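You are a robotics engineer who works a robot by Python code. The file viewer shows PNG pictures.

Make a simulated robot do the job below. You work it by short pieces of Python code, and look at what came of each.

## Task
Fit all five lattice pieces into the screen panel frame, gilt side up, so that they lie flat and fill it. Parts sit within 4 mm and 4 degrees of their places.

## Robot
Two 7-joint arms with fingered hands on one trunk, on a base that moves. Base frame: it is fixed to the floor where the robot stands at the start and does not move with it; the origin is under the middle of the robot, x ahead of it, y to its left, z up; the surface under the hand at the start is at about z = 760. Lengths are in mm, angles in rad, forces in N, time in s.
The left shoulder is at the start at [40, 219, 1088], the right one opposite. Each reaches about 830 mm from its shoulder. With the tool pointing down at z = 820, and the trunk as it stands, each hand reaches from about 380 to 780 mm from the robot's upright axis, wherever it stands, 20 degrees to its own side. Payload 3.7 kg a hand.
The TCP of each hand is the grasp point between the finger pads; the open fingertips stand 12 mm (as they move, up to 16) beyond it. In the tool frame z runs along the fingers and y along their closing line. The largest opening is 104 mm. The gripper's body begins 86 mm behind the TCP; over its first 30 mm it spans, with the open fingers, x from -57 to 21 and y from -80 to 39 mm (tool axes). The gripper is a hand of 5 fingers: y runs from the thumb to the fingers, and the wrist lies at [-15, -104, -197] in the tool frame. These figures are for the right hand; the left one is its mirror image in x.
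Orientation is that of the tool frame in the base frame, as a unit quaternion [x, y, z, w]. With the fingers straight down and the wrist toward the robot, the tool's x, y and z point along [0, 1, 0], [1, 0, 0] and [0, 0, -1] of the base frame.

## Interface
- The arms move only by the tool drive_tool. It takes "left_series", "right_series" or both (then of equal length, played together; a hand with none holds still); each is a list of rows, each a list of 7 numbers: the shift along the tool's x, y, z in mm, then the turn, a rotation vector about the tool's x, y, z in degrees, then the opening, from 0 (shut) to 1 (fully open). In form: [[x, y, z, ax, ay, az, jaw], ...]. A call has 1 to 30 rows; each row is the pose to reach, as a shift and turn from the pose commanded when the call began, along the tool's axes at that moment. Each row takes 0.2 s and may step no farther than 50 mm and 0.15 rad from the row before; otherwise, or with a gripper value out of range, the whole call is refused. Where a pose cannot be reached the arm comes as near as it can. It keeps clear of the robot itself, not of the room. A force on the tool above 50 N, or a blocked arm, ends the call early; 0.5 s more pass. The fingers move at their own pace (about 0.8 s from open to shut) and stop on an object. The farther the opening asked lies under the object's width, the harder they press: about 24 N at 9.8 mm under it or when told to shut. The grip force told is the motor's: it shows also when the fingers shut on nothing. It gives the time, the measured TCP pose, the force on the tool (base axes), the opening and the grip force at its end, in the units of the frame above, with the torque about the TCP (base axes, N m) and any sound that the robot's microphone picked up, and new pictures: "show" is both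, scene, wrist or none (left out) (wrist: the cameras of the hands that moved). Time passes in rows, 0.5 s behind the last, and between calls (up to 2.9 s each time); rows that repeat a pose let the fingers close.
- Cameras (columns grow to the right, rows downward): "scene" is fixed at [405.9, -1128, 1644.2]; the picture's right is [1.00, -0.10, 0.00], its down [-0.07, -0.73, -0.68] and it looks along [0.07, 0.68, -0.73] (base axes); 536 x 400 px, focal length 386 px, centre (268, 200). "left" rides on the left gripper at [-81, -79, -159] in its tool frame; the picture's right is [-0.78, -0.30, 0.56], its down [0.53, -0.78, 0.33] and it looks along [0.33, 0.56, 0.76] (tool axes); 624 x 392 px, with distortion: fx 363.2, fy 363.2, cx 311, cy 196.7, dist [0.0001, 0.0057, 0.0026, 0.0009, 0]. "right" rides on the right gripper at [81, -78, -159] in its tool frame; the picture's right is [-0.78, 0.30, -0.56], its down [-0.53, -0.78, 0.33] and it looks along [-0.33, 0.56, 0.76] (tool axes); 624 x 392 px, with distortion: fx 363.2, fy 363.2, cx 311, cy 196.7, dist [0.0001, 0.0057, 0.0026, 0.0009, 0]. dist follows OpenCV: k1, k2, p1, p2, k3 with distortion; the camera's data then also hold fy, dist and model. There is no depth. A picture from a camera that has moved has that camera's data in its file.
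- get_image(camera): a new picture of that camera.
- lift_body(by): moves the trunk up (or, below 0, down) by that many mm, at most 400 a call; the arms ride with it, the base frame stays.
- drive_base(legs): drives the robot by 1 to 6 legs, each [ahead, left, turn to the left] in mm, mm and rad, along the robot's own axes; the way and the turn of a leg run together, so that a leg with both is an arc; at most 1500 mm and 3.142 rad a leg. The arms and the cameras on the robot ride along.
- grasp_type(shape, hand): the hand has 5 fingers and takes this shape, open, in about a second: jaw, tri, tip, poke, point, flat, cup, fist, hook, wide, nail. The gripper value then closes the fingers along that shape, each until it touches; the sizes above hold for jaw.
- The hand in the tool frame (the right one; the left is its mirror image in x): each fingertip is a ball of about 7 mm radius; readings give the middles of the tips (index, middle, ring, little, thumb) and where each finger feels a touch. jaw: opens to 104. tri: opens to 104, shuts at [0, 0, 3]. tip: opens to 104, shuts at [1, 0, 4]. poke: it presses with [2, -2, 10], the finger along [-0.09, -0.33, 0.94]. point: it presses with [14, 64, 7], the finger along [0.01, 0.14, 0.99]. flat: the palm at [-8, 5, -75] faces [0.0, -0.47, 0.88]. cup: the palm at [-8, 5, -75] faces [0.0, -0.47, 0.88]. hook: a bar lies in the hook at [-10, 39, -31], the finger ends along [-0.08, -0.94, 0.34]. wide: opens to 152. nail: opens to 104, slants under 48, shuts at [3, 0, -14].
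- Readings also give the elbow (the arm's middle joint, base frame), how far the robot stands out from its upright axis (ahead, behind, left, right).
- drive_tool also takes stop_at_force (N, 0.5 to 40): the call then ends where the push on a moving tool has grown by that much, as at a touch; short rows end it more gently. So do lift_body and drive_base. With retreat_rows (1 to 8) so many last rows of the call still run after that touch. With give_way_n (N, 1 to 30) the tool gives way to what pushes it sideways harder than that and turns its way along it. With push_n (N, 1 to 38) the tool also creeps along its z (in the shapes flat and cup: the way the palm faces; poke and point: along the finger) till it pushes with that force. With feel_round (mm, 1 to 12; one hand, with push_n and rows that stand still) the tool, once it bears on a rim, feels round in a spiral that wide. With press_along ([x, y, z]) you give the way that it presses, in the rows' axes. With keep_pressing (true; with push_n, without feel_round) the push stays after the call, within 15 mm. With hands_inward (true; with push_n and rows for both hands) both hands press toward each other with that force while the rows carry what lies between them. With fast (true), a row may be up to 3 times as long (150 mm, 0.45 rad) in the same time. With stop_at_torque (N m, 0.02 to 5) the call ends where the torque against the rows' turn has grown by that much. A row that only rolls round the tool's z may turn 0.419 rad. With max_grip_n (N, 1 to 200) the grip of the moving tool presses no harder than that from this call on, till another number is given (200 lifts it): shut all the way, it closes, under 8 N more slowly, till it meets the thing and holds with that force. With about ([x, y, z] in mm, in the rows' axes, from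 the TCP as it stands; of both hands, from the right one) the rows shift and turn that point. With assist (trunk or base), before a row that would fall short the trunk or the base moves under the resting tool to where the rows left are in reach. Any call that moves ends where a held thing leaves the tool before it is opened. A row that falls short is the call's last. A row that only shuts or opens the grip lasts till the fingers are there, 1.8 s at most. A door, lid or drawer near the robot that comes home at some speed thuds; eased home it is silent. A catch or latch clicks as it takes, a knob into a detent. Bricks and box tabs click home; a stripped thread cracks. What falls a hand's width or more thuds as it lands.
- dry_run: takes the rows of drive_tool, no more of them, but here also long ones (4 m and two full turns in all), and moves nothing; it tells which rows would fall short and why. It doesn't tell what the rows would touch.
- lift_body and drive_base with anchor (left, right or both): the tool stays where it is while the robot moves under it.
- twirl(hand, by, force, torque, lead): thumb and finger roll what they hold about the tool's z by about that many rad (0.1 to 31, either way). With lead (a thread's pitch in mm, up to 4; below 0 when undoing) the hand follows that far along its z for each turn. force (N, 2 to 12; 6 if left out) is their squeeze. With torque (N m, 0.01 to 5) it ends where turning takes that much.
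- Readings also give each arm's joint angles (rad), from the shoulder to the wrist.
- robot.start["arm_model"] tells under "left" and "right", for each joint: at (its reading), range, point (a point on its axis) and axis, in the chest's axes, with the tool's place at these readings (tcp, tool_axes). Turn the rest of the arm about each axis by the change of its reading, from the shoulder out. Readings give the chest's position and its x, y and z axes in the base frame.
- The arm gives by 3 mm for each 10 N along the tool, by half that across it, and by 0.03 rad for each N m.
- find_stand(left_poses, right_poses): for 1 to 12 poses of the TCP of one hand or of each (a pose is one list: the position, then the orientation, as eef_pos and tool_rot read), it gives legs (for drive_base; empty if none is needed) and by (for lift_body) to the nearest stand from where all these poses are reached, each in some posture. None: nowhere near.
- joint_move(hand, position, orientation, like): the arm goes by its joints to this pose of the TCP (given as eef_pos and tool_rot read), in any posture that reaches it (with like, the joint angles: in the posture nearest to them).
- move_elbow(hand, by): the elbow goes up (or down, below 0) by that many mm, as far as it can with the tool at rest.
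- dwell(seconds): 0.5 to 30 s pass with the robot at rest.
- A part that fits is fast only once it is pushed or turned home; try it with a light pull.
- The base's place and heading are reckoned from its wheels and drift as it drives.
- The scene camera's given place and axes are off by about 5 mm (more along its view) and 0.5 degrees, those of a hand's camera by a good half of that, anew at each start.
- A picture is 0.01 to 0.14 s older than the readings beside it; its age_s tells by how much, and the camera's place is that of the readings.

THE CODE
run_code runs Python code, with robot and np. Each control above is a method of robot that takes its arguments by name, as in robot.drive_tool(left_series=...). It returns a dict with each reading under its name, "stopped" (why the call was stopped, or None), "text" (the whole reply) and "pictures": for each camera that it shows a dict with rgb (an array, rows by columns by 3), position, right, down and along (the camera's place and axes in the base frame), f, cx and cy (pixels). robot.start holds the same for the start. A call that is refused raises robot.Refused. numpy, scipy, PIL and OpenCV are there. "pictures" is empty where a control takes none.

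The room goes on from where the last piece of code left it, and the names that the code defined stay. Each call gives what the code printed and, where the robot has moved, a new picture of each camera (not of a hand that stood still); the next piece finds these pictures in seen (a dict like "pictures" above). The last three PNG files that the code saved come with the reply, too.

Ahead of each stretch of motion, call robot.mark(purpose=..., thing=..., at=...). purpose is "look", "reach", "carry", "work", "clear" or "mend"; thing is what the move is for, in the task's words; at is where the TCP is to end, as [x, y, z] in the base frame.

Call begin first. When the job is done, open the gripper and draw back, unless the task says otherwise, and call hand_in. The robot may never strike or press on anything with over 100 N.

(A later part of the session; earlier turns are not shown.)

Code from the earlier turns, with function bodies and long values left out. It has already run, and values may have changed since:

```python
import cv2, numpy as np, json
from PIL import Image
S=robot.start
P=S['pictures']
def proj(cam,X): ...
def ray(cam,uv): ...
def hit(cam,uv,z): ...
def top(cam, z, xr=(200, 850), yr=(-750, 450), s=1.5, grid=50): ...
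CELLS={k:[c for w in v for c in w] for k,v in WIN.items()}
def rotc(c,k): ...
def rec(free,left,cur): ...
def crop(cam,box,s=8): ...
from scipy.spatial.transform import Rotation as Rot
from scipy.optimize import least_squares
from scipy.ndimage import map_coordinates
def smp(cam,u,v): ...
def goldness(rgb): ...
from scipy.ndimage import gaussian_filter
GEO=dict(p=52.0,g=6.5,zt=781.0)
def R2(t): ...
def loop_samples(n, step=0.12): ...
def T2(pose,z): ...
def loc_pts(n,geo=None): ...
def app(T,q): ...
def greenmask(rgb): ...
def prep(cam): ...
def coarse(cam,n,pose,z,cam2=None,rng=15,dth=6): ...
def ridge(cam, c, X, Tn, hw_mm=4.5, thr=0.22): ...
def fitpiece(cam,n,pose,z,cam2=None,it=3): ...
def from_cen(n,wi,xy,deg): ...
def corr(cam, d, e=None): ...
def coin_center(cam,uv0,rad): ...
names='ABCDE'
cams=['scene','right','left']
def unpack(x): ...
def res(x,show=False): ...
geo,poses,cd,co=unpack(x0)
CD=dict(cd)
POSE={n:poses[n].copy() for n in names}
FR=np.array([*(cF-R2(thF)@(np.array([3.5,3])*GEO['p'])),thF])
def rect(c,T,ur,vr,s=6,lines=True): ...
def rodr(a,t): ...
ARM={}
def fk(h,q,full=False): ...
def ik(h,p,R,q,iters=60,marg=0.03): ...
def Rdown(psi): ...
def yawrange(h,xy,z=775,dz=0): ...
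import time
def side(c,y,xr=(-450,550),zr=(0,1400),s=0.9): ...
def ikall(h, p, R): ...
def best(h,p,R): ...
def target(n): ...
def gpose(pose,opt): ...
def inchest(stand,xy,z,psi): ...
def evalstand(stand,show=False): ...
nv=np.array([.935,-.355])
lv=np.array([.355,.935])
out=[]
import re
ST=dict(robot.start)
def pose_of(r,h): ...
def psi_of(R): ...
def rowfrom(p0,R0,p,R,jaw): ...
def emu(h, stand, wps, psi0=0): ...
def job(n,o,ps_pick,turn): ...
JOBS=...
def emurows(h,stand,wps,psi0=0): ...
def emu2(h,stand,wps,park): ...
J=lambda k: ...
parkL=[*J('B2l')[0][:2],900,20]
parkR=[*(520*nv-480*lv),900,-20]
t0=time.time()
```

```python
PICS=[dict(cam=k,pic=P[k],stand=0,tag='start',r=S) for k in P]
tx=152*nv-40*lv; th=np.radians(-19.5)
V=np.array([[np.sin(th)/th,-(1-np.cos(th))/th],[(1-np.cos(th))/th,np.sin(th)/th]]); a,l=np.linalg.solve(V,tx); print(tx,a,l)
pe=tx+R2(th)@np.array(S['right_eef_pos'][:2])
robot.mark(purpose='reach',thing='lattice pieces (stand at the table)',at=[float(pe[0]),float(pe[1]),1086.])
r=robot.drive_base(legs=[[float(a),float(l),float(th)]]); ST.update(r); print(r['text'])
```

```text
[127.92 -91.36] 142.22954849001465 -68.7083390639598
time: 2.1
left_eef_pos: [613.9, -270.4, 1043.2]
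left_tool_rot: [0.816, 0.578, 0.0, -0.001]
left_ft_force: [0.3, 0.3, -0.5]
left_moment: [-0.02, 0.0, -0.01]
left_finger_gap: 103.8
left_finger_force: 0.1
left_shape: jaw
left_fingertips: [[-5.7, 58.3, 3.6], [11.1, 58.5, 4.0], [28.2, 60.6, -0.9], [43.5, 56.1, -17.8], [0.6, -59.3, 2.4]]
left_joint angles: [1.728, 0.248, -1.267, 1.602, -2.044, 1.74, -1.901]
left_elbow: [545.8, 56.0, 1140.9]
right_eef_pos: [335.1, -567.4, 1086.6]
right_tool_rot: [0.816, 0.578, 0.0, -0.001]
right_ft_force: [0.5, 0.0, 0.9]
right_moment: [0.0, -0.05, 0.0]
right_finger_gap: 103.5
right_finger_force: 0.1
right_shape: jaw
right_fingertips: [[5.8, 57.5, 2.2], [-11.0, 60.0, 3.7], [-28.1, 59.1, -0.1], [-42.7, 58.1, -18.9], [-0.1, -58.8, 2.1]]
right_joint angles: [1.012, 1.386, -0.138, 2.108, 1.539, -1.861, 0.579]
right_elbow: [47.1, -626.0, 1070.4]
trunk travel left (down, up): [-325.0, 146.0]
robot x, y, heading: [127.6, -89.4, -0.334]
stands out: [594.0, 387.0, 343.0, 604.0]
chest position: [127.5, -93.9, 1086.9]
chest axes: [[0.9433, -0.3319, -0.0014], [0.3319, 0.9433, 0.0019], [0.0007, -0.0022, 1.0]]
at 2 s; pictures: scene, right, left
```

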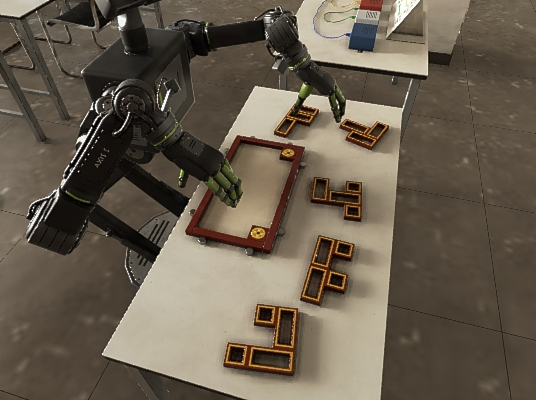

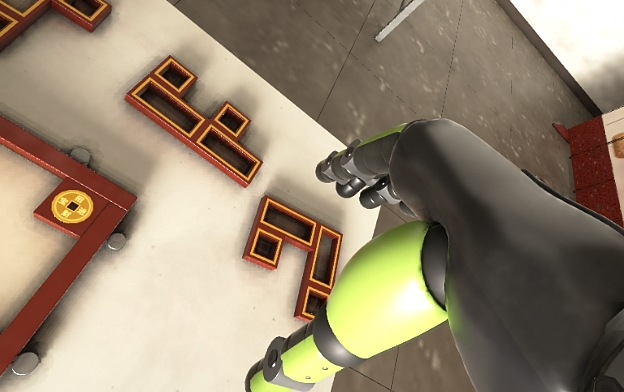

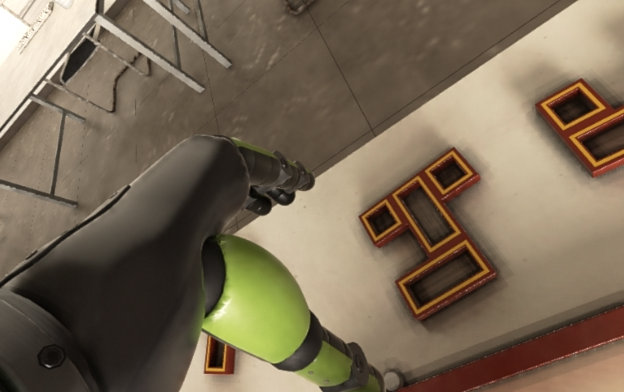

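```python
for k in('right','left'): PICS.append(dict(cam=k,pic=seen[k],stand=1,tag='drive',r=dict(ST)))
xyE,psE=gpose(POSE['E'],JOBS['E1r'][2])
robot.mark(purpose='reach',thing='lattice piece E (hook shape)',at=[float(xyE[0]),float(xyE[1]),774.])
r=robot.grasp_type(shape='tri',hand='right'); ST.update(r); print(r['right_fingertips'],r['right_finger_gap'])
r=robot.grasp_type(shape='tri',hand='left'); ST.update(r); print(r['left_fingertips'],r['left_finger_gap'])
```

```text
[[7.4, 57.8, 2.9], [-9.1, 59.5, 4.3], [-24.4, -8.3, -52.2], [-35.7, -8.2, -55.0], [-0.1, -58.8, 2.1]] 102.1
[[-7.7, 57.9, 3.5], [9.4, 59.9, 3.5], [25.2, -6.9, -51.1], [36.4, -8.9, -55.2], [0.6, -59.3, 2.4]] 102.0
at 4 s; pictures: scene
```

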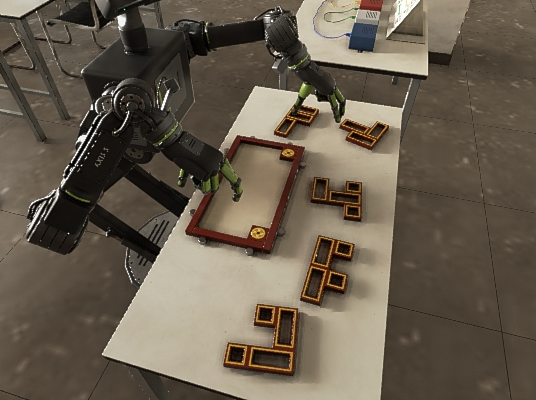

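```python
# ---------- frame model: samples = base(cells) + normal*offset
def frame_samples():
    inner=[(-.5,-.5),(7.5,-.5),(7.5,2.5),(6.5,2.5),(6.5,3.5),(.5,3.5),(.5,2.5),(-.5,2.5)]
    outer=[(-.5,-.5),(7.5,-.5),(7.5,3.5),(-.5,3.5)]
    B=[];N=[];K=[]
    for poly,kind in((inner,0),(outer,2)):
        for i in range(len(poly)):
            a=np.array(poly[i]);b=np.array(poly[(i+1)%len(poly)]);L=np.linalg.norm(b-a);t=(b-a)/L
            nin=np.array([-t[1],t[0]])
            k=kind if not(kind==0 and L<1.1) else 1
            for s in np.arange(.3,L-.29,.2): B.append(a+t*s);N.append(nin if kind==0 else -nin);K.append(k)
    return np.array(B),np.array(N),np.array(K)
FB,FN,FK=frame_samples()
G0=dict(p=GEO['p'],g=GEO['g'],zt=GEO['zt'],zf=co[4],oi=.9,ob=0.,oo=21.,dep=16.5,hf=20.,zc=0.3,zp=4.)
GS=dict(p=1,g=1,zt=8,zf=8,oi=1,ob=1,oo=2,dep=3,hf=3,zc=.3,zp=3)
def frame_pts(G,idx,low):
    off=np.array([-G['oi'],G['ob'],G['oo']])[FK[idx]]
    q=FB[idx]*G['p']+FN[idx]*off[:,None]; z=-np.where(FK[idx]==2,G['hf'],G['dep'])*low
    return np.column_stack([q,z])
def frame_obs(pic,c,G,T,hw=3.):
    prep(pic); f=pic['rgb'].astype(float); red=f[...,0]-1.12*f[...,1]
    idx=np.arange(len(FB)); N3=np.column_stack([FN,0*FK])@T[:3,:3].T
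    X=app(T,frame_pts(G,idx,0*FK)); low=(((c['position']-X)*N3).sum(1)>0).astype(float)
    X=app(T,frame_pts(G,idx,low)); Tn=np.cross(N3,[0,0,1.])
    uv=proj(c,X); t=proj(c,X+Tn)-uv; t/=np.linalg.norm(t,axis=1,keepdims=True); nn=np.stack([-t[:,1],t[:,0]],1)
    sg=np.sign(((proj(c,X+N3)-uv)*nn).sum(1)); nn*=sg[:,None]   # points to the air side
    H,W=red.shape; s=np.linspace(-hw,hw,25); m=uv.copy()
    for it in range(3):
        Q=m[:,None]+s[None,:,None]*nn[:,None]
        sam=lambda im:np.mean([map_coordinates(im,[Q[...,1]+k*t[:,1,None],Q[...,0]+k*t[:,0,None]],order=1,mode='nearest') for k in(-2,-1,0,1,2)],0)
        pr=sam(red); a=pr[:,:3].mean(1); b=pr[:,-3:].mean(1)
        fr=np.clip((pr-b[:,None])/np.maximum(a-b,1)[:,None],0,1); m=m+((fr.mean(1)-.5)*2*hw*25/24)[:,None]*nn
    gr=sam(f[...,1])
    ok=(a>28)&(b<22)&(a-b>25)&(gr[:,-3:].mean(1)>60)&(gr[:,:3].mean(1)<75)&(np.linalg.norm(m-uv,axis=1)<hw*1.5)
    ok&=(Q[...,0].min(1)>2)&(Q[...,0].max(1)<W-3)&(Q[...,1].min(1)>2)&(Q[...,1].max(1)<H-3)&(((X-c['position'])@c['along'])>30)
    ok&=map_coordinates(pic['gm'].astype(float),[m[:,1],m[:,0]],order=0,mode='nearest')<.5
    return idx[ok],low[ok],m[ok],nn[ok]
def coin_obs(pic,c,G,T):
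    out=[]; H,W=pic['rgb'].shape[:2]; a=np.linspace(0,2*np.pi,32,endpoint=False)
    for j,cu in enumerate((0,7)):
        ring=lambda r:app(T,np.column_stack([cu*G['p']+r*np.cos(a),3*G['p']+r*np.sin(a),0*a+G['zc']]))
        if ((ring(0)-c['position'])@c['along']).min()<30: continue
        rs=np.linspace(15.5,24.5,37); Q=np.stack([proj(c,ring(r)) for r in rs],1)
        if Q.min()<1 or Q[...,0].max()>W-2 or Q[...,1].max()>H-2: continue
        pr=map_coordinates(pic['gold'],[Q[...,1],Q[...,0]],order=1); A=pr[:,:4].mean(1);B=pr[:,-4:].mean(1)
        gm=map_coordinates(pic['gm'].astype(float),[Q[...,1],Q[...,0]],order=0).max(1)
        ok=(A>.5)&(B<.25)&(gm<.5)
        if ok.sum()<24: continue
        fr=np.clip((pr-B[:,None])/np.maximum(A-B,.1)[:,None],0,1); rr=15.5+fr.mean(1)*9
        uv=np.array([proj(c,ring(rr[i])[i]) for i in range(len(a))]); out.append((j,uv[ok]))
    return out
# ---------- state
X_={'G':np.array(list(G0.values())),'scene':CD['scene'].copy(),'right':CD['right'].copy(),'left':CD['left'].copy(),'drift':np.zeros(3),'F':FR.copy()}
for n in names: X_[n+'0']=POSE[n].copy()
def Gof(X): return dict(zip(G0,X['G']))
def camof(X,i):
    o=PICS[i]; c=corr(o['pic'],X[o['cam']],X.get(f'e{i}'))
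    if o['stand']==0:
        d=X['drift']; R=np.eye(3); R[:2,:2]=R2(np.radians(d[2]))
        for k in('right','down','along'): c[k]=R@c[k]
        c['position']=R@c['position']+[d[0],d[1],0]
    return c
def Tof(X,key):
    G=Gof(X); v=X[key]
    if key=='F': return T2(v,G['zf'])
    if key[1]=='0': return T2(v,G['zt'])
    if key[1]=='1': return T2(v,G['zt']+G['zp'])
    T=T2(v[:3],v[3]); T[:3,:3]=T[:3,:3]@Rot.from_rotvec([v[4],v[5],0]).as_matrix(); return T
def observe(i,X=None,hw=3.,hw_mm=4.5):
    X=X or X_; o=PICS[i]; c=camof(X,i); G=Gof(X); o['obs']={}
    for key in o['objs']:
        T=Tof(X,key)
        if key=='F':
            o['obs']['F']=frame_obs(o['pic'],c,G,T,hw if o['cam']!='scene' else 2.); o['coins']=coin_obs(o['pic'],c,G,T) if o['cam']!='scene' else []
        else:
            q,t=loc_pts(key[0],G); ob=ridge(o['pic'],c,app(T,q),t@T[:3,:3].T,hw_mm=hw_mm)
            if len(ob[0])>=6: o['obs'][key]=ob
def picres(X,i,show=False):
    o=PICS[i]; c=camof(X,i); G=Gof(X); out=[]; txt=''
    sg=.5 if o['cam']=='scene' else .35
    for key,ob in o['obs'].items():
        T=Tof(X,key)
        if key=='F':
            idx,low,m,nn=ob; r=((proj(c,app(T,frame_pts(G,idx,low)))-m)*nn).sum(1); out.append(r/(sg*(2+2*low)))
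            for j,uv in o['coins']:
                Y=hit(c,uv,G['zf']+G['zc']); cc=app(T,np.array([[7*j*G['p'],3*G['p'],0]]))[0]; d=np.linalg.norm(Y[:,:2]-cc[:2],axis=1); d=d-d.mean(); out.append(d/.5); txt+=f' coin{j}:{d.std():.2f}'
        else:
            idx,m,nn=ob; q,_=loc_pts(key[0],G); r=((proj(c,app(T,q[idx]))-m)*nn).sum(1); out.append(r/sg)
        if len(r): txt+=f' {key}:{len(r)}/{np.median(np.abs(r))*1.48:.2f}'
    if show: print(i,o['cam'],o['tag'],txt,'e',X.get(f'e{i}',np.zeros(0)).round(2))
    return np.concatenate(out) if out else np.zeros(0)
def prior(key,v):
    if key=='G': return (v-np.array(list(G0.values())))/np.array(list(GS.values()))
    if key in cams: return v/(np.array([3,3,6,.35,.35,.35])*(1 if key=='scene' else .6))
    if key=='drift': return v/[4,4,.5]
    if key[0]=='e': return v/[.35,.35,.35,.06,.06,.06]
    return np.zeros(0)
def solve(keys=None,pics=None,iters=4):
    pics=list(range(len(PICS))) if pics is None else pics; keys=keys or list(X_)
    off={};n=0
    for k in keys: off[k]=n;n+=len(X_[k])
    for it in range(iters):
        Hh=np.eye(n)*1e-6; g=np.zeros(n)
        for i in pics:
            o=PICS[i]; r0=picres(X_,i)
            if not len(r0): continue
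            ks=[k for k in keys if k in('G',o['cam'],f'e{i}') or k in o['obs'] or (k=='drift' and o['stand']==0)]
            cols=[];Jl=[]
            for k in ks:
                for j in range(len(X_[k])):
                    Y=dict(X_); Y[k]=X_[k].copy(); Y[k][j]+=1e-5; Jl.append((picres(Y,i)-r0)/1e-5); cols.append(off[k]+j)
            if not cols: continue
            Jm=np.array(Jl).T; w=1/(1+(r0/1.5)**2)
            Hh[np.ix_(cols,cols)]+=Jm.T@(Jm*w[:,None]); g[cols]+=Jm.T@(w*r0)
        for k in keys:
            r0=prior(k,X_[k])
            if len(r0):
                d=prior(k,X_[k]+1)-r0; s=slice(off[k],off[k]+len(r0)); Hh[s,s]+=np.diag(d*d); g[s]+=d*r0
        dx=-np.linalg.solve(Hh,g)
        for k in keys: X_[k]=X_[k]+dx[off[k]:off[k]+len(X_[k])]
    sd=np.sqrt(np.diag(np.linalg.inv(Hh))); return {k:sd[off[k]:off[k]+len(X_[k])] for k in keys}
def report(sd=None,pics=None):
    for i in (range(len(PICS)) if pics is None else pics): picres(X_,i,True)
    print({k:round(float(v),2) for k,v in Gof(X_).items()})
    for k,v in X_.items():
        if k[0]=='e' or k=='G': continue
        v=v.copy()
        if k[0].isupper(): v[2]=np.degrees(v[2]); v[4:]=np.degrees(v[4:])
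        print(k,v.round(2),'' if sd is None or k not in sd else sd[k].round(2))
for o,ob in zip(PICS,['F C0 D0 E0','F C0 D0','F A0 B0 C0','F C0 D0 E0','F C0 D0']): o['objs']=ob.split()
for i in range(5):
    if PICS[i]['cam']!='scene': X_[f'e{i}']=np.zeros(6)
for i in(3,4):
    c=camof(X_,i)
    for n in 'CDE':
        if n+'0' in PICS[i]['objs']:
            sc,p0=coarse(PICS[i]['pic'],n,X_[n+'0'],GEO['zt'],c,rng=12,dth=2); print(i,n,round(sc,2),p0-X_[n+'0'])
```

```text
3 C 0.14 [ 1.5 -3.   0. ]
3 D 0.62 [ 0.  -4.5  0. ]
3 E 0.61 [-1.5 -6.   0. ]
4 C 0.62 [ 1.5 -4.5  0. ]
4 D 0.22 [ 2.721 -3.205 -0.017]
at 4 s; pictures: none, as the robot has not moved
```

```python
X_['drift']=np.array([0,-4.5,0.])
for k in ['F']+[n+'0' for n in names]: X_[k]=X_[k]+[0,-4.5,0]
for rep in range(3):
    for i in range(len(PICS)): observe(i)
    sd=solve(iters=3)
report(sd); print(sd['G'].round(2))
```

```text
0 scene start  F:116/0.24 C0:32/0.22 D0:87/0.18 E0:112/0.16 e []
1 right start  coin0:0.19 coin1:0.15 F:107/0.18 C0:112/0.08 D0:81/0.11 e [-0.27 -0.01  0.53 -0.05 -0.01 -0.  ]
2 left start  coin0:0.15 F:30/0.20 A0:101/0.06 B0:108/0.05 C0:40/0.07 e [ 0.29 -0.01 -0.07 -0.02 -0.04  0.03]
3 right drive  coin1:0.14 F:37/0.10 C0:20/0.14 D0:112/0.07 E0:105/0.06 e [ 0.19 -0.09 -0.62  0.06  0.02  0.01]
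4 left drive  F:13/0.50 C0:112/0.06 D0:35/0.05 e [-0.19  0.1   0.17  0.04  0.02 -0.03]
{'p': 51.86, 'g': 6.66, 'zt': 777.08, 'zf': 780.53, 'oi': 0.73, 'ob': -0.67, 'oo': 21.87, 'dep': 15.01, 'hf': 17.58, 'zc': 0.59, 'zp': 4.0}
scene [-1.44 -0.24  3.68  0.27 -0.2  -0.31] [2.28 2.27 4.23 0.1  0.1  0.14]
right [-1.09  2.53  4.44 -0.27 -0.1  -0.21] [1.38 1.34 1.85 0.09 0.08 0.1 ]
left [-2.47 -2.22 -2.78 -0.01 -0.18  0.08] [1.48 1.39 1.99 0.1  0.08 0.1 ]
drift [ 0.52 -1.7  -0.1 ] [0.88 1.23 0.07]
F [ 421.62  -57.32 -110.89] [1.88 2.24 0.  ]
A0 [ 642.17  160.99 -120.2 ] [2.54 3.09 0.  ]
B0 [ 849.11   77.86 -130.05] [3.06 2.89 0.  ]
C0 [ 653.41 -264.25 -105.23] [2.11 1.72 0.  ]
D0 [ 620.94 -503.5  -113.21] [1.95 1.48 0.  ]
E0 [ 386.57 -685.73 -102.47] [1.6  1.68 0.  ]
[0.23 0.04 2.59 2.61 0.2  0.32 0.16 0.82 2.39 0.25 3.  ]
at 4 s; pictures: none, as the robot has not moved
```

```python
from scipy.interpolate import PchipInterpolator
def upd(r):
    ST.update({k:v for k,v in r.items() if k!='pictures'}); return r
def jaw_now(h): return JAW[h]
JAW={'left':1.,'right':1.}; PSI={h:psi_of(pose_of(ST,h)[1]) for h in ARM}
def path(h,wps,jaw,n=None,vmax=44.,wmax=8.1,Rend=None,ramp=.2,jawspan=(0,1)):
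    """wps: list of (x,y,z,psi unwrapped); smooth path from the measured pose"""
    p0,R0=pose_of(ST,h); ps0=psi_of(R0); ps0+=360*round((PSI[h]-ps0)/360)
    W=np.array([[*p0,ps0]]+[list(w) for w in wps],float)
    d=np.maximum(np.linalg.norm(np.diff(W[:,:3],axis=0),axis=1)/vmax,np.abs(np.diff(W[:,3]))/wmax)+1e-6
    s=np.concatenate([[0],np.cumsum(d)]); f=PchipInterpolator(s,W) if len(W)>2 else (lambda x:W[0]+(W[1]-W[0])*(np.asarray(x)[:,None]/s[-1]))
    ss=np.linspace(0,s[-1],600); D=f(ss); dd=np.maximum(np.linalg.norm(np.diff(D[:,:3],axis=0),axis=1)/vmax,np.abs(np.diff(D[:,3]))/wmax)+1e-9
    L=np.concatenate([[0],np.cumsum(dd)])
    need=int(np.ceil(L[-1]/(1-ramp)))
    if n is None: n=max(2,need)
    if n>30: n=30; ramp=max(0.01,1-L[-1]/30)
    t=np.linspace(0,1,401); v=np.minimum(1,np.minimum(t,1-t)/ramp); u=np.cumsum(v); u=(u-u[0])/(u[-1]-u[0])
    fr=np.interp(np.arange(1,n+1)/n,t,u); Q=f(np.interp(fr*L[-1],L,ss))
    tilt0=Rot.from_matrix(Rdown(ps0).T@R0).as_rotvec(); tilt1=np.zeros(3) if Rend is None else Rot.from_matrix(Rdown(W[-1,3]).T@Rend).as_rotvec()
    rows=[]
    for k,(q,a) in enumerate(zip(Q,fr)):
        R=Rdown(q[3])@Rot.from_rotvec(tilt0*(1-a)+tilt1*a).as_matrix()
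        b=np.clip(((k+1)/n-jawspan[0])/(jawspan[1]-jawspan[0]),0,1)
        rows.append(rowfrom(p0,R0,q[:3],R,JAW[h]+(jaw-JAW[h])*b))
    return dict(rows=rows,psi=W[-1,3],jaw=jaw,need=need)
def brief(h):
    p,R=pose_of(ST,h); print(h,'p',p,'psi %.2f'%psi_of(R),'tilt',np.degrees(R[:2,2]).round(2),'F',ST[h+'_ft_force'],'M',ST[h+'_moment'],'gap',ST[h+'_finger_gap'],'grip',ST[h+'_finger_force'],'\n   tips',[ST[h+'_fingertips'][i] for i in(0,1,4)],'\n   q',ST[h+'_joint angles'],'elbow',ST[h+'_elbow'])
def go(check=True,full=False,**kw):
    plans={h:kw.pop(h) for h in('left','right') if h in kw}; a={h+'_series':p['rows'] for h,p in plans.items()}
    if check:
        t=robot.dry_run(**a)['text']
        if not t.startswith('every'): print('NOT RUN:',t); return None
    r=upd(robot.drive_tool(**a,**kw))
    for h,p in plans.items(): PSI[h]=p['psi']; JAW[h]=p['jaw']
    print('t',r['time'],'rows',len(p['rows']),'stopped',r['stopped'])
    if full: print(r['text'])
    else:
        for l in r['text'].split('\n'):
            if any(w in l.lower() for w in('touch','sound','short','mean')): print('  ',l)
    for h in plans: brief(h)
    return r
GR={'E':((46.5,83.6),90),'D':((55.,20.1),90),'B':((77.8,48.4),180),'A':((25.9,17.3),180),'C':((47.,25.9),90)}
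def gp(n,pose,near):
    xy=pose[:2]+R2(pose[2])@np.array(GR[n][0]); ps=np.degrees(pose[2])+GR[n][1]; return xy,ps+360*round((near-ps)/360)
xe,pe=gp('E',X_['E0'],-12); xb,pb=gp('B',X_['B0'],50); print(xe,pe,xb,pb)
robot.mark(purpose='reach',thing='lattice piece E (hook shape); left hand to piece B',at=[*map(float,xe),820.])
pl=path('left',[[*xb,835,pb]],.31,jawspan=(0,.8)); n=len(pl['rows'])
pr=path('right',[[*xe,820,pe]],.21,n=n,jawspan=(0,.8))
r=go(left=pl,right=pr)
```

```text
[ 458.154 -749.192] -12.472113868744017 [836.098 -12.838] 49.94780629305424
t 7.5 rows 12 stopped None
left p [834.  -10.5 836.8] psi 50.01 tilt [-0.07  0.15] F [-0.5, -0.3, 0.3] M [-0.03, 0.0, -0.03] gap 32.9 grip 0.1 
   tips [[-9.6, 22.6, 4.5], [8.8, 24.5, 3.5], [0.6, -23.7, 2.8]] 
   q [1.419, 0.494, -1.457, 1.038, -2.344, 1.649, -1.41] elbow [551.2, 133.8, 1050.2]
right p [ 459.  -747.6  822.7] psi -12.66 tilt [0. 0.] F [-0.1, -0.4, -0.1] M [0.0, -0.01, 0.03] gap 20.2 grip 0.0 
   tips [[8.7, 18.2, 4.1], [-9.4, 17.6, 4.5], [0.1, -18.2, 2.4]] 
   q [0.67, 1.178, -0.524, 1.339, 1.332, -1.033, -0.168] elbow [81.8, -616.6, 993.9]
at 8 s; pictures: scene, right, left
```

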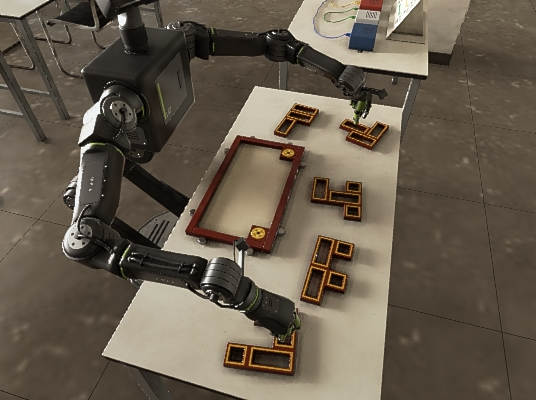

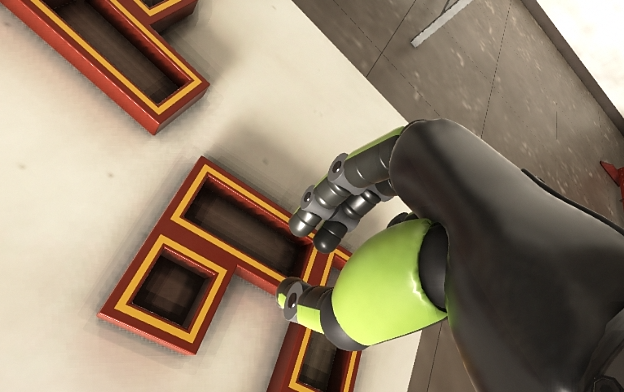

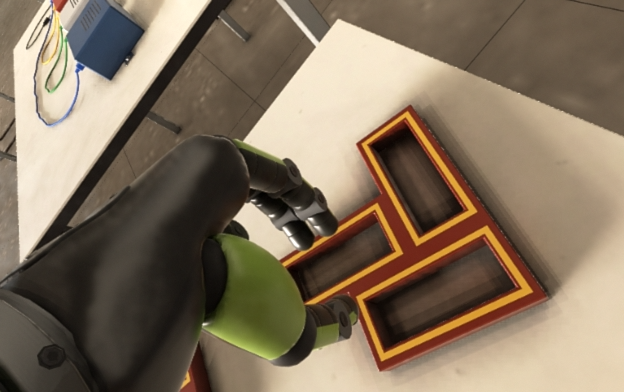

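```python
def Tcam(c):
    T=np.eye(4); R=np.stack([c['right'],c['down'],c['along']],1); U,_,Vt=np.linalg.svd(R); T[:3,:3]=U@Vt; T[:3,3]=c['position']; return T
def Ttool(r,h):
    p,R=pose_of(r,h); T=np.eye(4); T[:3,:3]=R; T[:3,3]=p; return T
TC={h:np.linalg.inv(Ttool(S,h))@Tcam(P[h]) for h in ARM}
def toolof(pic,h): return Tcam(pic)@np.linalg.inv(TC[h])
def addpic(h,objs,tag,pic=None,search=True):
    pic=pic or seen[h]; PICS.append(dict(cam=h,pic=pic,stand=1,tag=tag,objs=objs.split(),r=dict(ST))); i=len(PICS)-1
    if h!='scene': X_[f'e{i}']=np.zeros(6)
    return i
for h in ARM:
    T=toolof(seen[h],h); print(h,T[:3,3],psi_of(T[:3,:3]),ST[h+'_eef_pos'])
i1=addpic('right','E0 D0','hoverE'); i2=addpic('left','B0','hoverB')
for i,n in((i1,'E'),(i2,'B')):
    sc,p0=coarse(PICS[i]['pic'],n,X_[n+'0'],Gof(X_)['zt'],camof(X_,i),rng=9,dth=1); print(n,sc,p0-X_[n+'0'])
for rep in range(3):
    for i in (range(len(PICS)) if rep else (i1,i2)): observe(i,hw_mm=5.5 if rep==0 else 4.5)
    sd=solve(iters=3)
report(sd); print(sd['G'].round(2))
```

```text
left [833.42   -9.91  835.945] 49.83492971063091 [834.0, -10.5, 836.8]
right [ 456.925 -746.299  822.235] -12.761368609956419 [459.0, -747.6, 822.7]
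E 0.41990700486192684 [1.5 1.5 0. ]
B 0.664066583717591 [1.5 1.5 0. ]
0 scene start  F:115/0.24 C0:32/0.21 D0:82/0.18 E0:112/0.17 e []
1 right start  coin0:0.19 coin1:0.15 F:107/0.18 C0:112/0.08 D0:81/0.13 e [-0.29  0.03  0.58 -0.07 -0.    0.  ]
2 left start  coin0:0.15 F:30/0.19 A0:101/0.06 B0:108/0.04 C0:40/0.05 e [ 0.29 -0.03 -0.15 -0.04 -0.04  0.02]
3 right drive  coin1:0.14 F:37/0.08 C0:20/0.12 D0:112/0.08 E0:105/0.06 e [ 0.3   0.06 -0.67  0.07  0.03  0.04]
4 left drive  F:13/0.59 C0:112/0.05 D0:35/0.05 e [-0.17  0.16 -0.    0.06  0.03 -0.02]
5 right hoverE  E0:68/0.06 D0:29/0.05 e [-0.13 -0.22 -0.01 -0.   -0.03 -0.03]
6 left hoverB  B0:102/0.07 e [ 0.   -0.    0.28  0.02 -0.    0.  ]
{'p': 52.09, 'g': 6.72, 'zt': 775.44, 'zf': 778.79, 'oi': 0.72, 'ob': -0.67, 'oo': 21.94, 'dep': 15.08, 'hf': 17.67, 'zc': 0.55, 'zp': 4.0}
scene [-0.62  0.36  0.67  0.26 -0.23 -0.37] [2.18 1.99 2.14 0.1  0.09 0.13]
right [-1.16  3.67  4.05 -0.15 -0.13 -0.23] [1.14 0.99 1.47 0.07 0.07 0.08]
left [-3.61 -1.68 -2.85 -0.1  -0.21  0.02] [1.06 0.8  1.41 0.08 0.07 0.08]
drift [ 0.1  -0.73 -0.07] [0.69 0.84 0.06]
F [ 420.78  -54.84 -110.79] [0.59 0.6  0.  ]
A0 [ 641.76  164.88 -120.09] [0.69 0.65 0.  ]
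B0 [ 849.68   81.8  -129.95] [0.74 0.76 0.  ]
C0 [ 653.95 -262.18 -105.12] [0.66 0.66 0.  ]
D0 [ 621.77 -502.44 -113.12] [0.87 0.8  0.  ]
E0 [ 386.75 -685.7  -102.34] [1.1  0.97 0.  ]
[0.06 0.02 1.66 1.71 0.19 0.32 0.13 0.82 2.46 0.25 3.  ]
at 8 s; pictures: none, as the robot has not moved
```

```python
def settle(h,pic=None):
    T=toolof(pic or seen[h],h); ST[h+'_eef_pos']=T[:3,3].round(2).tolist(); ST[h+'_tool_rot']=Rot.from_matrix(T[:3,:3]).as_quat().tolist(); return T
def tipsview(i,box,s=6):
    o=PICS[i]; h=o['cam']; T=toolof(o['pic'],h); c=corr(o['pic'],X_[h]); im=np.array(crop(o['pic'],box,s))
    for j in(0,1,4):
        X=app(T,np.array([o['r'][h+'_fingertips'][j]]))[0]; uv=proj(c,X); d=np.linalg.norm(X-c['position'])
        cv2.circle(im,tuple(((uv-box[:2]+.5)*s).astype(int).tolist()),int(7*c['f']/d*s),(0,255,255),1)
    return Image.fromarray((255*(im/255.)**.75).astype(np.uint8))
tipsview(i1,(230,150,400,350)).save('a.png'); tipsview(i2,(240,160,400,360)).save('b.png')
for h in ARM: settle(h)
for h,n in(('right','E'),('left','B')):
    T=toolof(seen[h],h); Tp=Tof(X_,n+'0'); print(n,app(np.linalg.inv(Tp)@T,np.array(ST[h+'_fingertips'])[[0,1,4]]))
```

```text
E [[35.634 99.766 42.678]
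 [53.728 99.032 42.262]
 [43.968 63.306 44.425]]
B [[ 58.187  56.096  56.01 ]
 [ 56.218  37.706  57.05 ]
 [104.45   45.723  57.685]]
at 8 s; pictures: a.png, b.png
```

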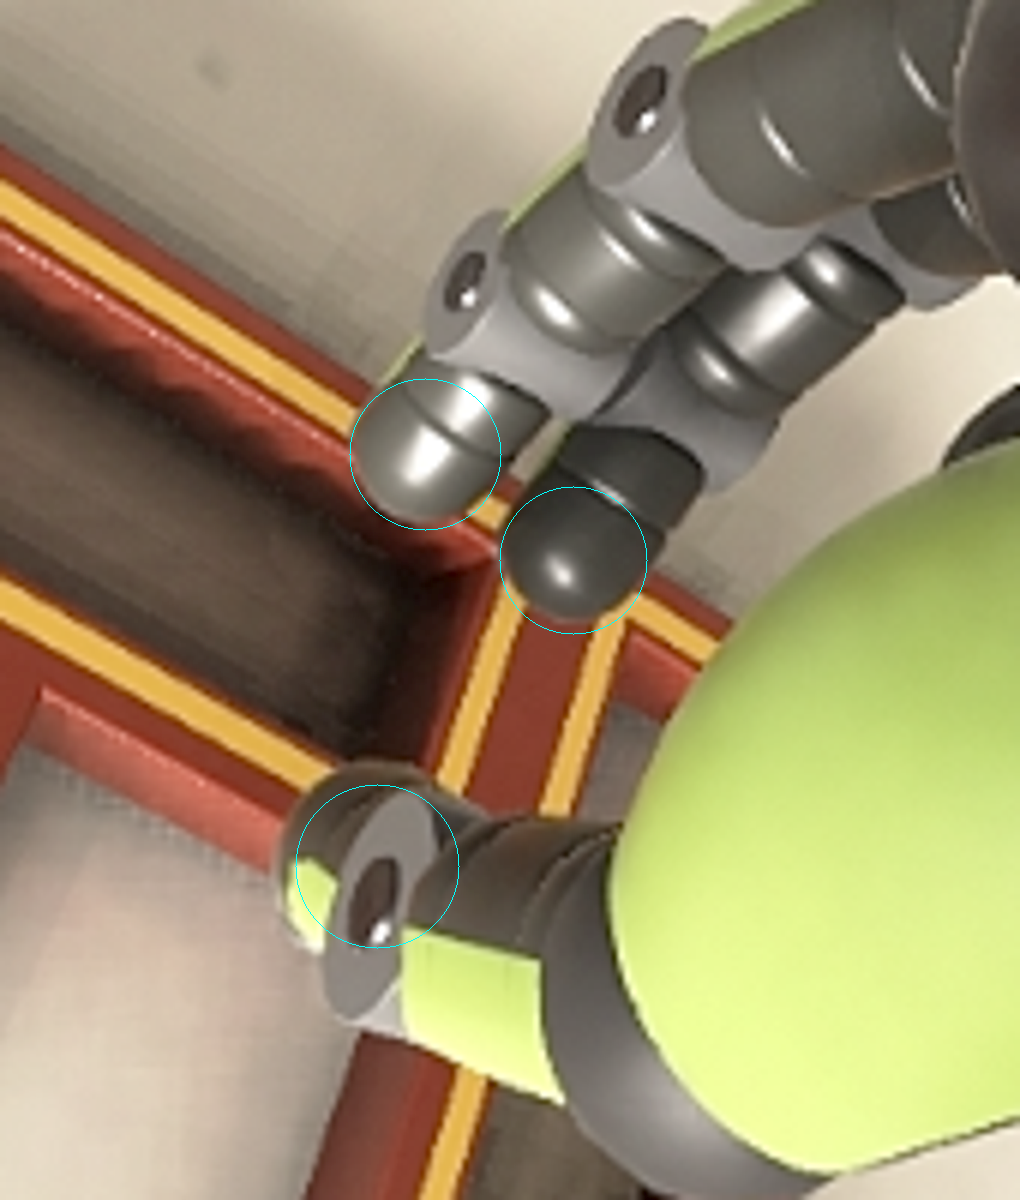

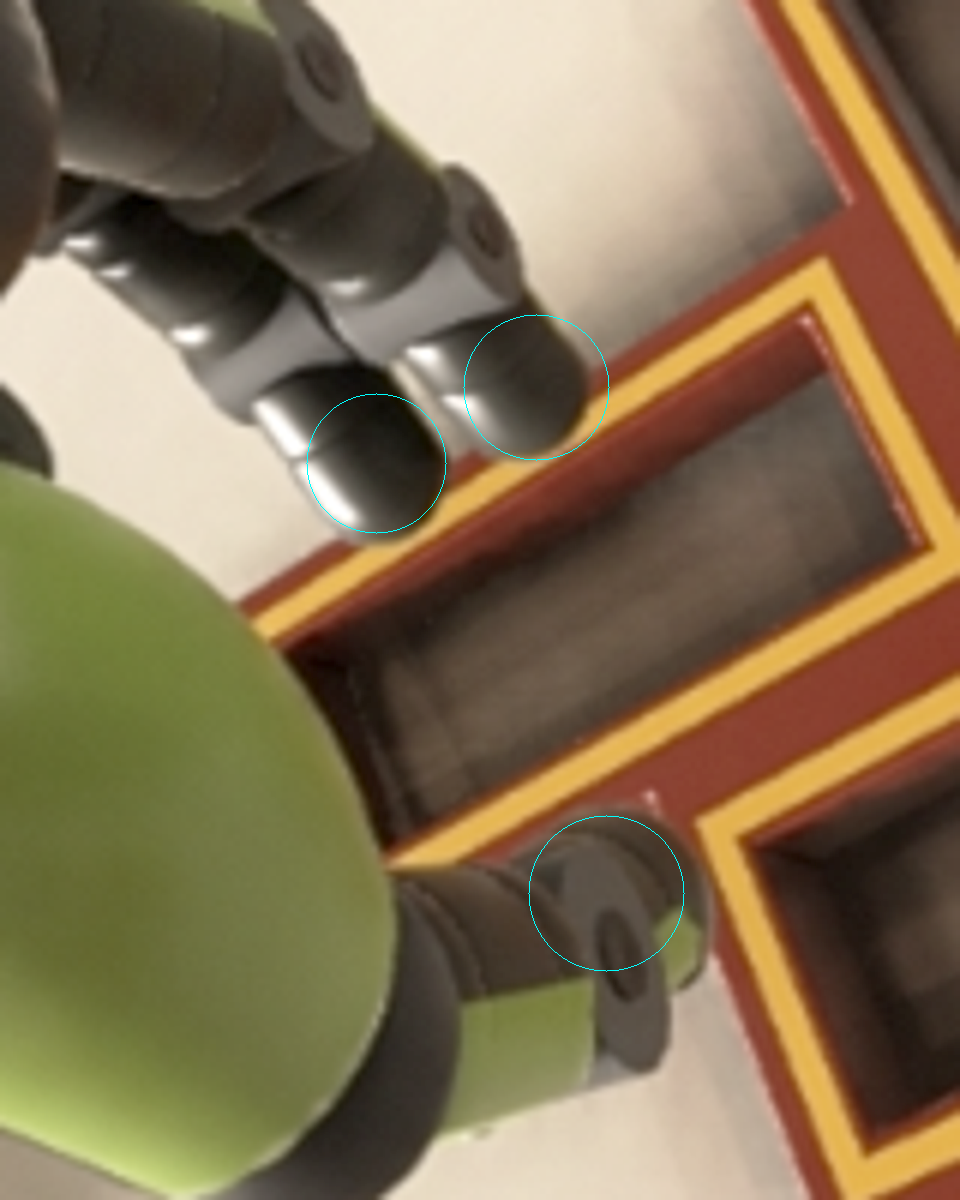

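```python
def zrows(h,xy,psi,zs,jaw,nblend,R=None):
    p0,R0=pose_of(ST,h); R1=Rdown(psi) if R is None else R; dv=Rot.from_matrix(R0.T@R1).as_rotvec(); rows=[]
    for k,z in enumerate(zs):
        a=min(1,(k+1)/nblend); q=p0[:2]+(np.array(xy)-p0[:2])*a
        rows.append(rowfrom(p0,R0,np.array([*q,z]),R0@Rot.from_rotvec(dv*a).as_matrix(),jaw))
    return dict(rows=rows,psi=psi,jaw=jaw)
GR['E']=((46.,83.9),90)
xe,pe=gp('E',X_['E0'],-12)
robot.mark(purpose='reach',thing='lattice piece E (hook shape)',at=[*map(float,xe),773.])
zs=list(np.linspace(822,780,9)[1:])+list(np.arange(778.5,768.9,-1.0))
r=go(right=zrows('right',xe,pe,zs,.21,4),stop_at_force=2.0,full=True)
print(xe,pe)
```

```text
t 10.7 rows 18 stopped stopped in row 13 (right hand): the force on the tool changed by as much as was asked; the commanded pose now lies on the row's line, as far along as the tool got
time: 10.7
left_eef_pos: [834.0, -10.8, 836.8]
left_tool_rot: [0.344, 0.939, 0.0, -0.001]
left_ft_force: [-0.1, -1.0, -0.3]
left_moment: [0.02, 0.03, 0.03]
left_finger_gap: 32.9
left_finger_force: 0.1
left_shape: tri
left_fingertips: [[-9.6, 22.6, 4.5], [8.8, 24.5, 3.5], [24.8, -7.1, -55.1], [36.0, -7.7, -62.5], [0.6, -23.7, 2.8]]
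left_joint angles: [1.419, 0.492, -1.457, 1.037, -2.344, 1.649, -1.41]
left_elbow: [549.6, 132.4, 1047.2]
right_eef_pos: [460.3, -750.5, 777.8]
right_tool_rot: [0.779, 0.627, 0.002, 0.0]
right_ft_force: [0.4, -0.6, 2.0]
right_moment: [-0.03, -0.02, -0.03]
right_finger_gap: 20.9
right_finger_force: 0.1
right_shape: tri
right_fingertips: [[8.7, 18.2, 4.1], [-8.1, 17.6, 3.4], [-24.2, -6.5, -54.7], [-35.9, -8.6, -61.6], [0.1, -18.2, 2.4]]
right_touch: [-, [-7.8, 33.5, 1.9], -, -, -]
right_joint angles: [0.618, 1.124, -0.531, 1.258, 1.333, -0.949, -0.241]
right_elbow: [91.8, -609.3, 979.5]
right joints allow a turn about the tool's z of: [2.443, -0.873]
trunk travel left (down, up): [-327.0, 145.0]
robot x, y, heading: [127.5, -89.4, -0.334]
stands out: [676.0, 386.0, 419.0, 587.0]
chest position: [128.9, -92.7, 1088.8]
chest axes: [[0.9433, -0.332, -0.0019], [0.332, 0.9433, 0.0011], [0.0015, -0.0017, 1.0]]
stopped in row 13 (right hand): the force on the tool changed by as much as was asked; the commanded pose now lies on the row's line, as far along as the tool got
right p [ 460.3 -750.5  777.8] psi -12.34 tilt [0.18 0.14] F [0.4, -0.6, 2.0] M [-0.03, -0.02, -0.03] gap 20.9 grip 0.1 
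   tips [[8.7, 18.2, 4.1], [-8.1, 17.6, 3.4], [0.1, -18.2, 2.4]] 
   q [0.618, 1.124, -0.531, 1.258, 1.333, -0.949, -0.241] elbow [91.8, -609.3, 979.5]
[ 458.877 -748.565] -12.341367640645345
at 11 s; pictures: scene, right
```

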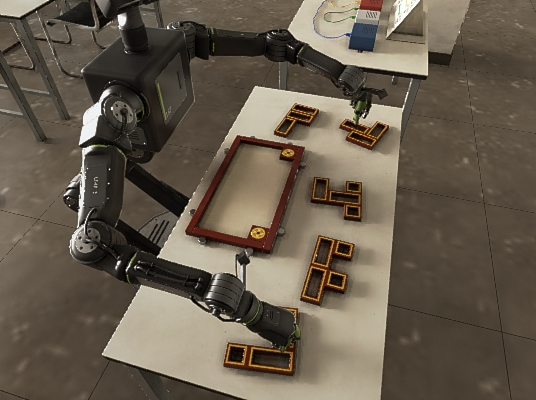

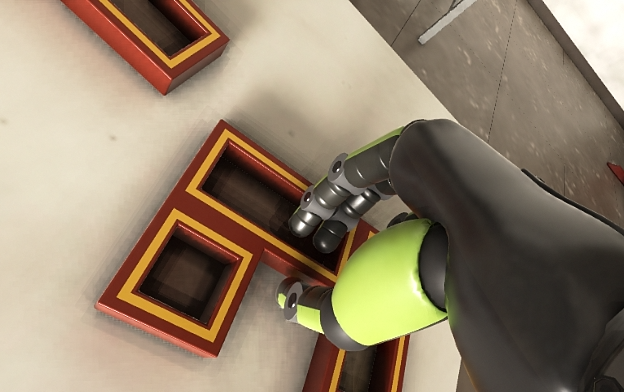

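```python
i=addpic('right','E0 D0','touchE')
for j,o in enumerate(PICS):
    if o['cam']!='scene':
        T=np.linalg.inv(Ttool(o['r'],o['cam']))@Tcam(o['pic']); print(j,o['cam'],T[:3,3],np.degrees(Rot.from_matrix(TC[o['cam']][:3,:3].T@T[:3,:3]).as_rotvec()),o['pic']['age_s'])
print(toolof(seen['right'],'right')[:3,3])
for h in ARM:
  for _ in range(2):
    g=robot.get_image(camera=h)['pictures'][h]; print(h,toolof(g,h)[:3,3],psi_of(toolof(g,h)))
X_['Et']=np.array([*X_['E0'],Gof(X_)['zt'],0,0]); PICS[i]['objs']=['Et','D0']
for rep in range(2): observe(i); solve(keys=['Et',f'e{i}'],pics=[i])
picres(X_,i,True); print(X_['Et'],X_['E0'])
T=toolof(seen['right'],'right'); T[:3,3]+=X_[f'e{i}'][:3]
print(app(np.linalg.inv(Tof(X_,'Et'))@T,np.array(ST['right_fingertips']+[[-7.8,33.5,1.9],[0,0,0]])[[0,1,4,5,6]]))
tipsview(i,(230,150,400,350)).save('a.png')
```

```text
1 right [  80.71   -76.855 -159.977] [0. 0. 0.] 0.039
2 left [ -81.275  -78.425 -159.304] [0. 0. 0.] 0.048
3 right [  79.217  -77.565 -162.282] [-0.198  0.059  0.12 ] 0.039
4 left [ -81.266  -79.631 -158.364] [ 0.008  0.058 -0.018] 0.049
5 right [  81.512  -78.784 -159.7  ] [-0.107 -0.053  0.075] 0.041
6 left [ -80.134  -78.569 -158.5  ] [0.099 0.086 0.125] 0.051
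7 right [  79.707  -76.912 -160.446] [-0.2   -0.087  0.016] 0.042
[ 459.344 -751.399  777.976]
left [833.357 -10.183 835.962] 49.81301164362763
left [833.357 -10.183 835.962] 49.81301164362763
right [ 459.344 -751.399  777.976] -12.434406995006052
right [ 459.344 -751.399  777.976] -12.434406995006052
7 right touchE  Et:56/0.06 D0:13/0.17 e [-0.62  0.34 -0.42  0.02  0.07  0.03]
[ 386.779 -685.581   -1.787  775.625   -0.002    0.001] [ 386.748 -685.696   -1.786]
[[ 39.86  102.508  -1.913]
 [ 56.661 101.888  -1.256]
 [ 48.423  66.096  -0.275]
 [ 56.384 117.786   0.262]
 [ 48.55   84.293   2.145]]
at 11 s; pictures: a.png
```

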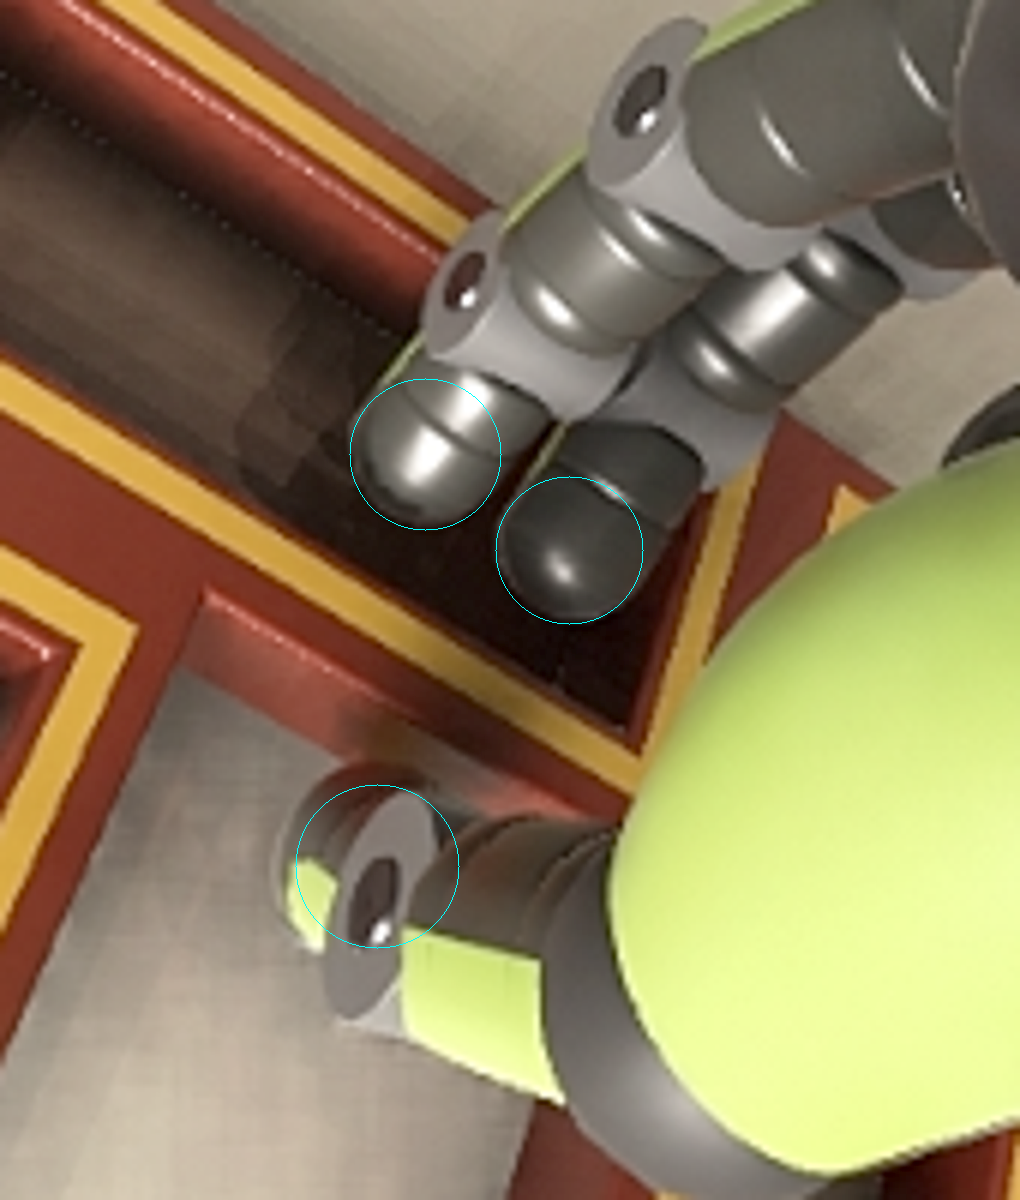

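```python
_pr=prior
def prior(key,v):
    if key[0]=='e': return v/[.6,.6,.6,.09,.09,.09]
    return _pr(key,v)
for h,pos in(('right',[81,-78,-159.4]),('left',[-81,-78.8,-159])):
    Ts=[np.linalg.inv(Ttool(o['r'],h))@Tcam(o['pic']) for o in PICS if o['cam']==h]
    T=np.eye(4); T[:3,:3]=Rot.from_matrix([t[:3,:3] for t in Ts]).mean().as_matrix(); T[:3,3]=pos; TC[h]=T
PICS[7]['objs']=['E0','D0']; del X_['Et']; observe(7); sd=solve(iters=3); report(sd,[5,6,7])
def tool_i(i):
    o=PICS[i]; c=corr(o['pic'],np.zeros(6),X_[f'e{i}']); return Tcam(c)@np.linalg.inv(TC[o['cam']])
def anchor(i):
    h=PICS[i]['cam']; T=tool_i(i); ST[h+'_eef_pos']=T[:3,3].round(2).tolist(); ST[h+'_tool_rot']=Rot.from_matrix(T[:3,:3]).as_quat().tolist(); return T
T=anchor(7); print('tcp in piece',(np.linalg.inv(Tof(X_,'E0'))@T)[:3,3])
GR['E']=((46.5,83.6),90); xe,pe=gp('E',X_['E0'],-12); z0=T[2,3]; zt=Gof(X_)['zt']
pl=zrows('right',xe,pe,[z0,z0-.3,z0-1.3,z0-2.3,zt-.9,zt-1.4],.14,2)
r=go(right=pl,stop_at_force=3.0)
```

```text
5 right hoverE  E0:68/0.05 D0:29/0.03 e [ 0.03 -0.29  0.06 -0.01 -0.06 -0.04]
6 left hoverB  B0:102/0.07 e [ 0.02 -0.06  0.5   0.01  0.    0.01]
7 right touchE  E0:56/0.06 D0:13/0.11 e [-0.52  0.24 -0.29 -0.01  0.03  0.05]
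{'p': 52.06, 'g': 6.73, 'zt': 775.82, 'zf': 779.21, 'oi': 0.73, 'ob': -0.69, 'oo': 21.94, 'dep': 15.09, 'hf': 17.62, 'zc': 0.57, 'zp': 4.0}
scene [-0.64  0.1   1.    0.26 -0.23 -0.35] [2.24 2.02 2.35 0.1  0.09 0.13]
right [-1.36  3.49  3.9  -0.14 -0.11 -0.23] [1.2  1.07 1.55 0.07 0.07 0.08]
left [-3.47 -1.66 -2.98 -0.07 -0.21  0.02] [1.11 0.93 1.48 0.09 0.08 0.09]
drift [ 0.53 -0.84 -0.06] [0.9  1.04 0.08]
F [ 421.12  -55.05 -110.79] [0.81 0.8  0.  ]
A0 [ 642.01  164.45 -120.09] [0.94 0.9  0.  ]
B0 [ 849.77   81.45 -129.94] [1.   0.97 0.  ]
C0 [ 654.17 -262.29 -105.12] [0.83 0.82 0.  ]
D0 [ 622.02 -502.42 -113.11] [1.   0.94 0.  ]
E0 [ 387.13 -685.5  -102.35] [1.19 1.12 0.  ]
tcp in piece [48.957 85.616  2.557]
t 12.4 rows 6 stopped None
   right_touch: [[7.7, 6.7, 4.0], -, -, -, -]
right p [ 458.2 -748.   774.3] psi -12.18 tilt [-0.02 -0.16] F [0.5, 0.1, 0.6] M [0.03, 0.03, 0.02] gap 15.3 grip 2.1 
   tips [[6.7, 13.2, 4.2], [-9.0, 13.7, 3.7], [1.3, -10.9, 1.7]] 
   q [0.599, 1.134, -0.531, 1.285, 1.323, -0.937, -0.22] elbow [87.8, -611.5, 979.2]
at 12 s; pictures: scene, right
```

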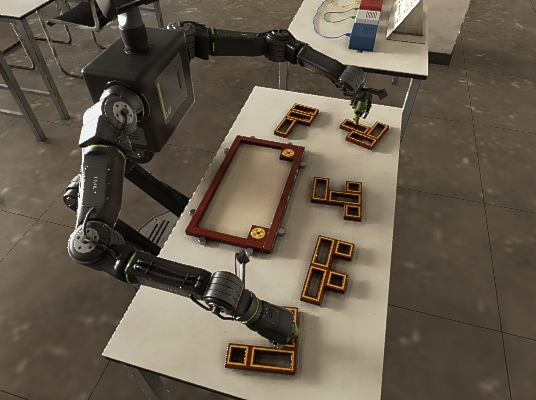

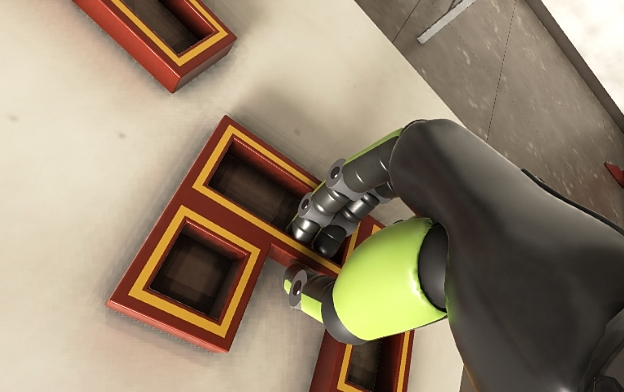

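```python
def piece_in_tool(h,n,Tguess_world=None,Tguess_tool=None,pic=None,hw=4.5,search=0,verbose=True):
    """6-dof pose of a piece's top face in the tool frame, from one picture"""
    pic=pic or seen[h]; c=corr(pic,X_[h]); Tt=Tcam(corr(pic,np.zeros(6)))@np.linalg.inv(TC[h]); G=Gof(X_)
    T=Tguess_world if Tguess_world is not None else Tt@Tguess_tool
    q,t=loc_pts(n,G); cm=np.array([*(np.mean(CELLS[n],0)*G['p']),0])
    def mk(v):
        D=np.eye(4); D[:3,:3]=Rot.from_rotvec(v[3:]).as_matrix(); D[:3,3]=v[:3]+cm-D[:3,:3]@cm; return T@D
    if search:
        prep(pic); g=gaussian_filter(np.clip(pic['gold'],0,.7)*(~pic['gm']),1.5); bs=(-1,None)
        d=np.arange(-search,search+.1,1.5)
        for a in np.radians(np.arange(-4,4.1,1)):
            for dx in d:
                for dy in d:
                    v=np.array([dx,dy,0,0,0,a]); uv=proj(c,app(mk(v),q)); sc=map_coordinates(g,[uv[:,1],uv[:,0]],order=1).mean()
                    if sc>bs[0]: bs=(sc,v)
        T=mk(bs[1])
    for it in range(4):
        idx,m,nn=ridge(pic,c,app(T,q),t@T[:3,:3].T,hw_mm=hw+(1.5 if it==0 else 0))
        r=least_squares(lambda v:((proj(c,app(mk(v),q[idx]))-m)*nn).sum(1),np.zeros(6),loss='cauchy',f_scale=.4,x_scale=[1,1,1,.01,.01,.01]); T=mk(r.x)
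    Tp=np.linalg.inv(Tt)@T; inv=np.linalg.inv(Tp)
    if verbose: print(n,'pts',len(idx),'res %.2f'%(1.48*np.median(np.abs(r.fun))),'TCP in piece',inv[:3,3].round(2),'yaw of tool y %.2f'%np.degrees(np.arctan2(inv[1,1],inv[0,1])),'piece normal in tool (deg)',np.degrees(Tp[:2,2]).round(2))
    return Tp,T
Tp,Tw=piece_in_tool('right','E',Tof(X_,'E0'),search=4)
print(app(np.linalg.inv(Tp),np.array(ST['right_fingertips'])[[0,1,4]]))
i=addpic('right','D0','pre-close'); tipsview(i,(230,150,400,350)).save('a.png'); PICS.pop(); del X_[f'e{i}']
```

```text
E pts 57 res 0.05 TCP in piece [47.38 81.84  0.63] yaw of tool y 88.61 piece normal in tool (deg) [-0.28  0.05]
[[41.027 95.205 -3.594]
 [56.731 95.323 -3.016]
 [45.827 70.978 -1.089]]
at 12 s; pictures: a.png
```

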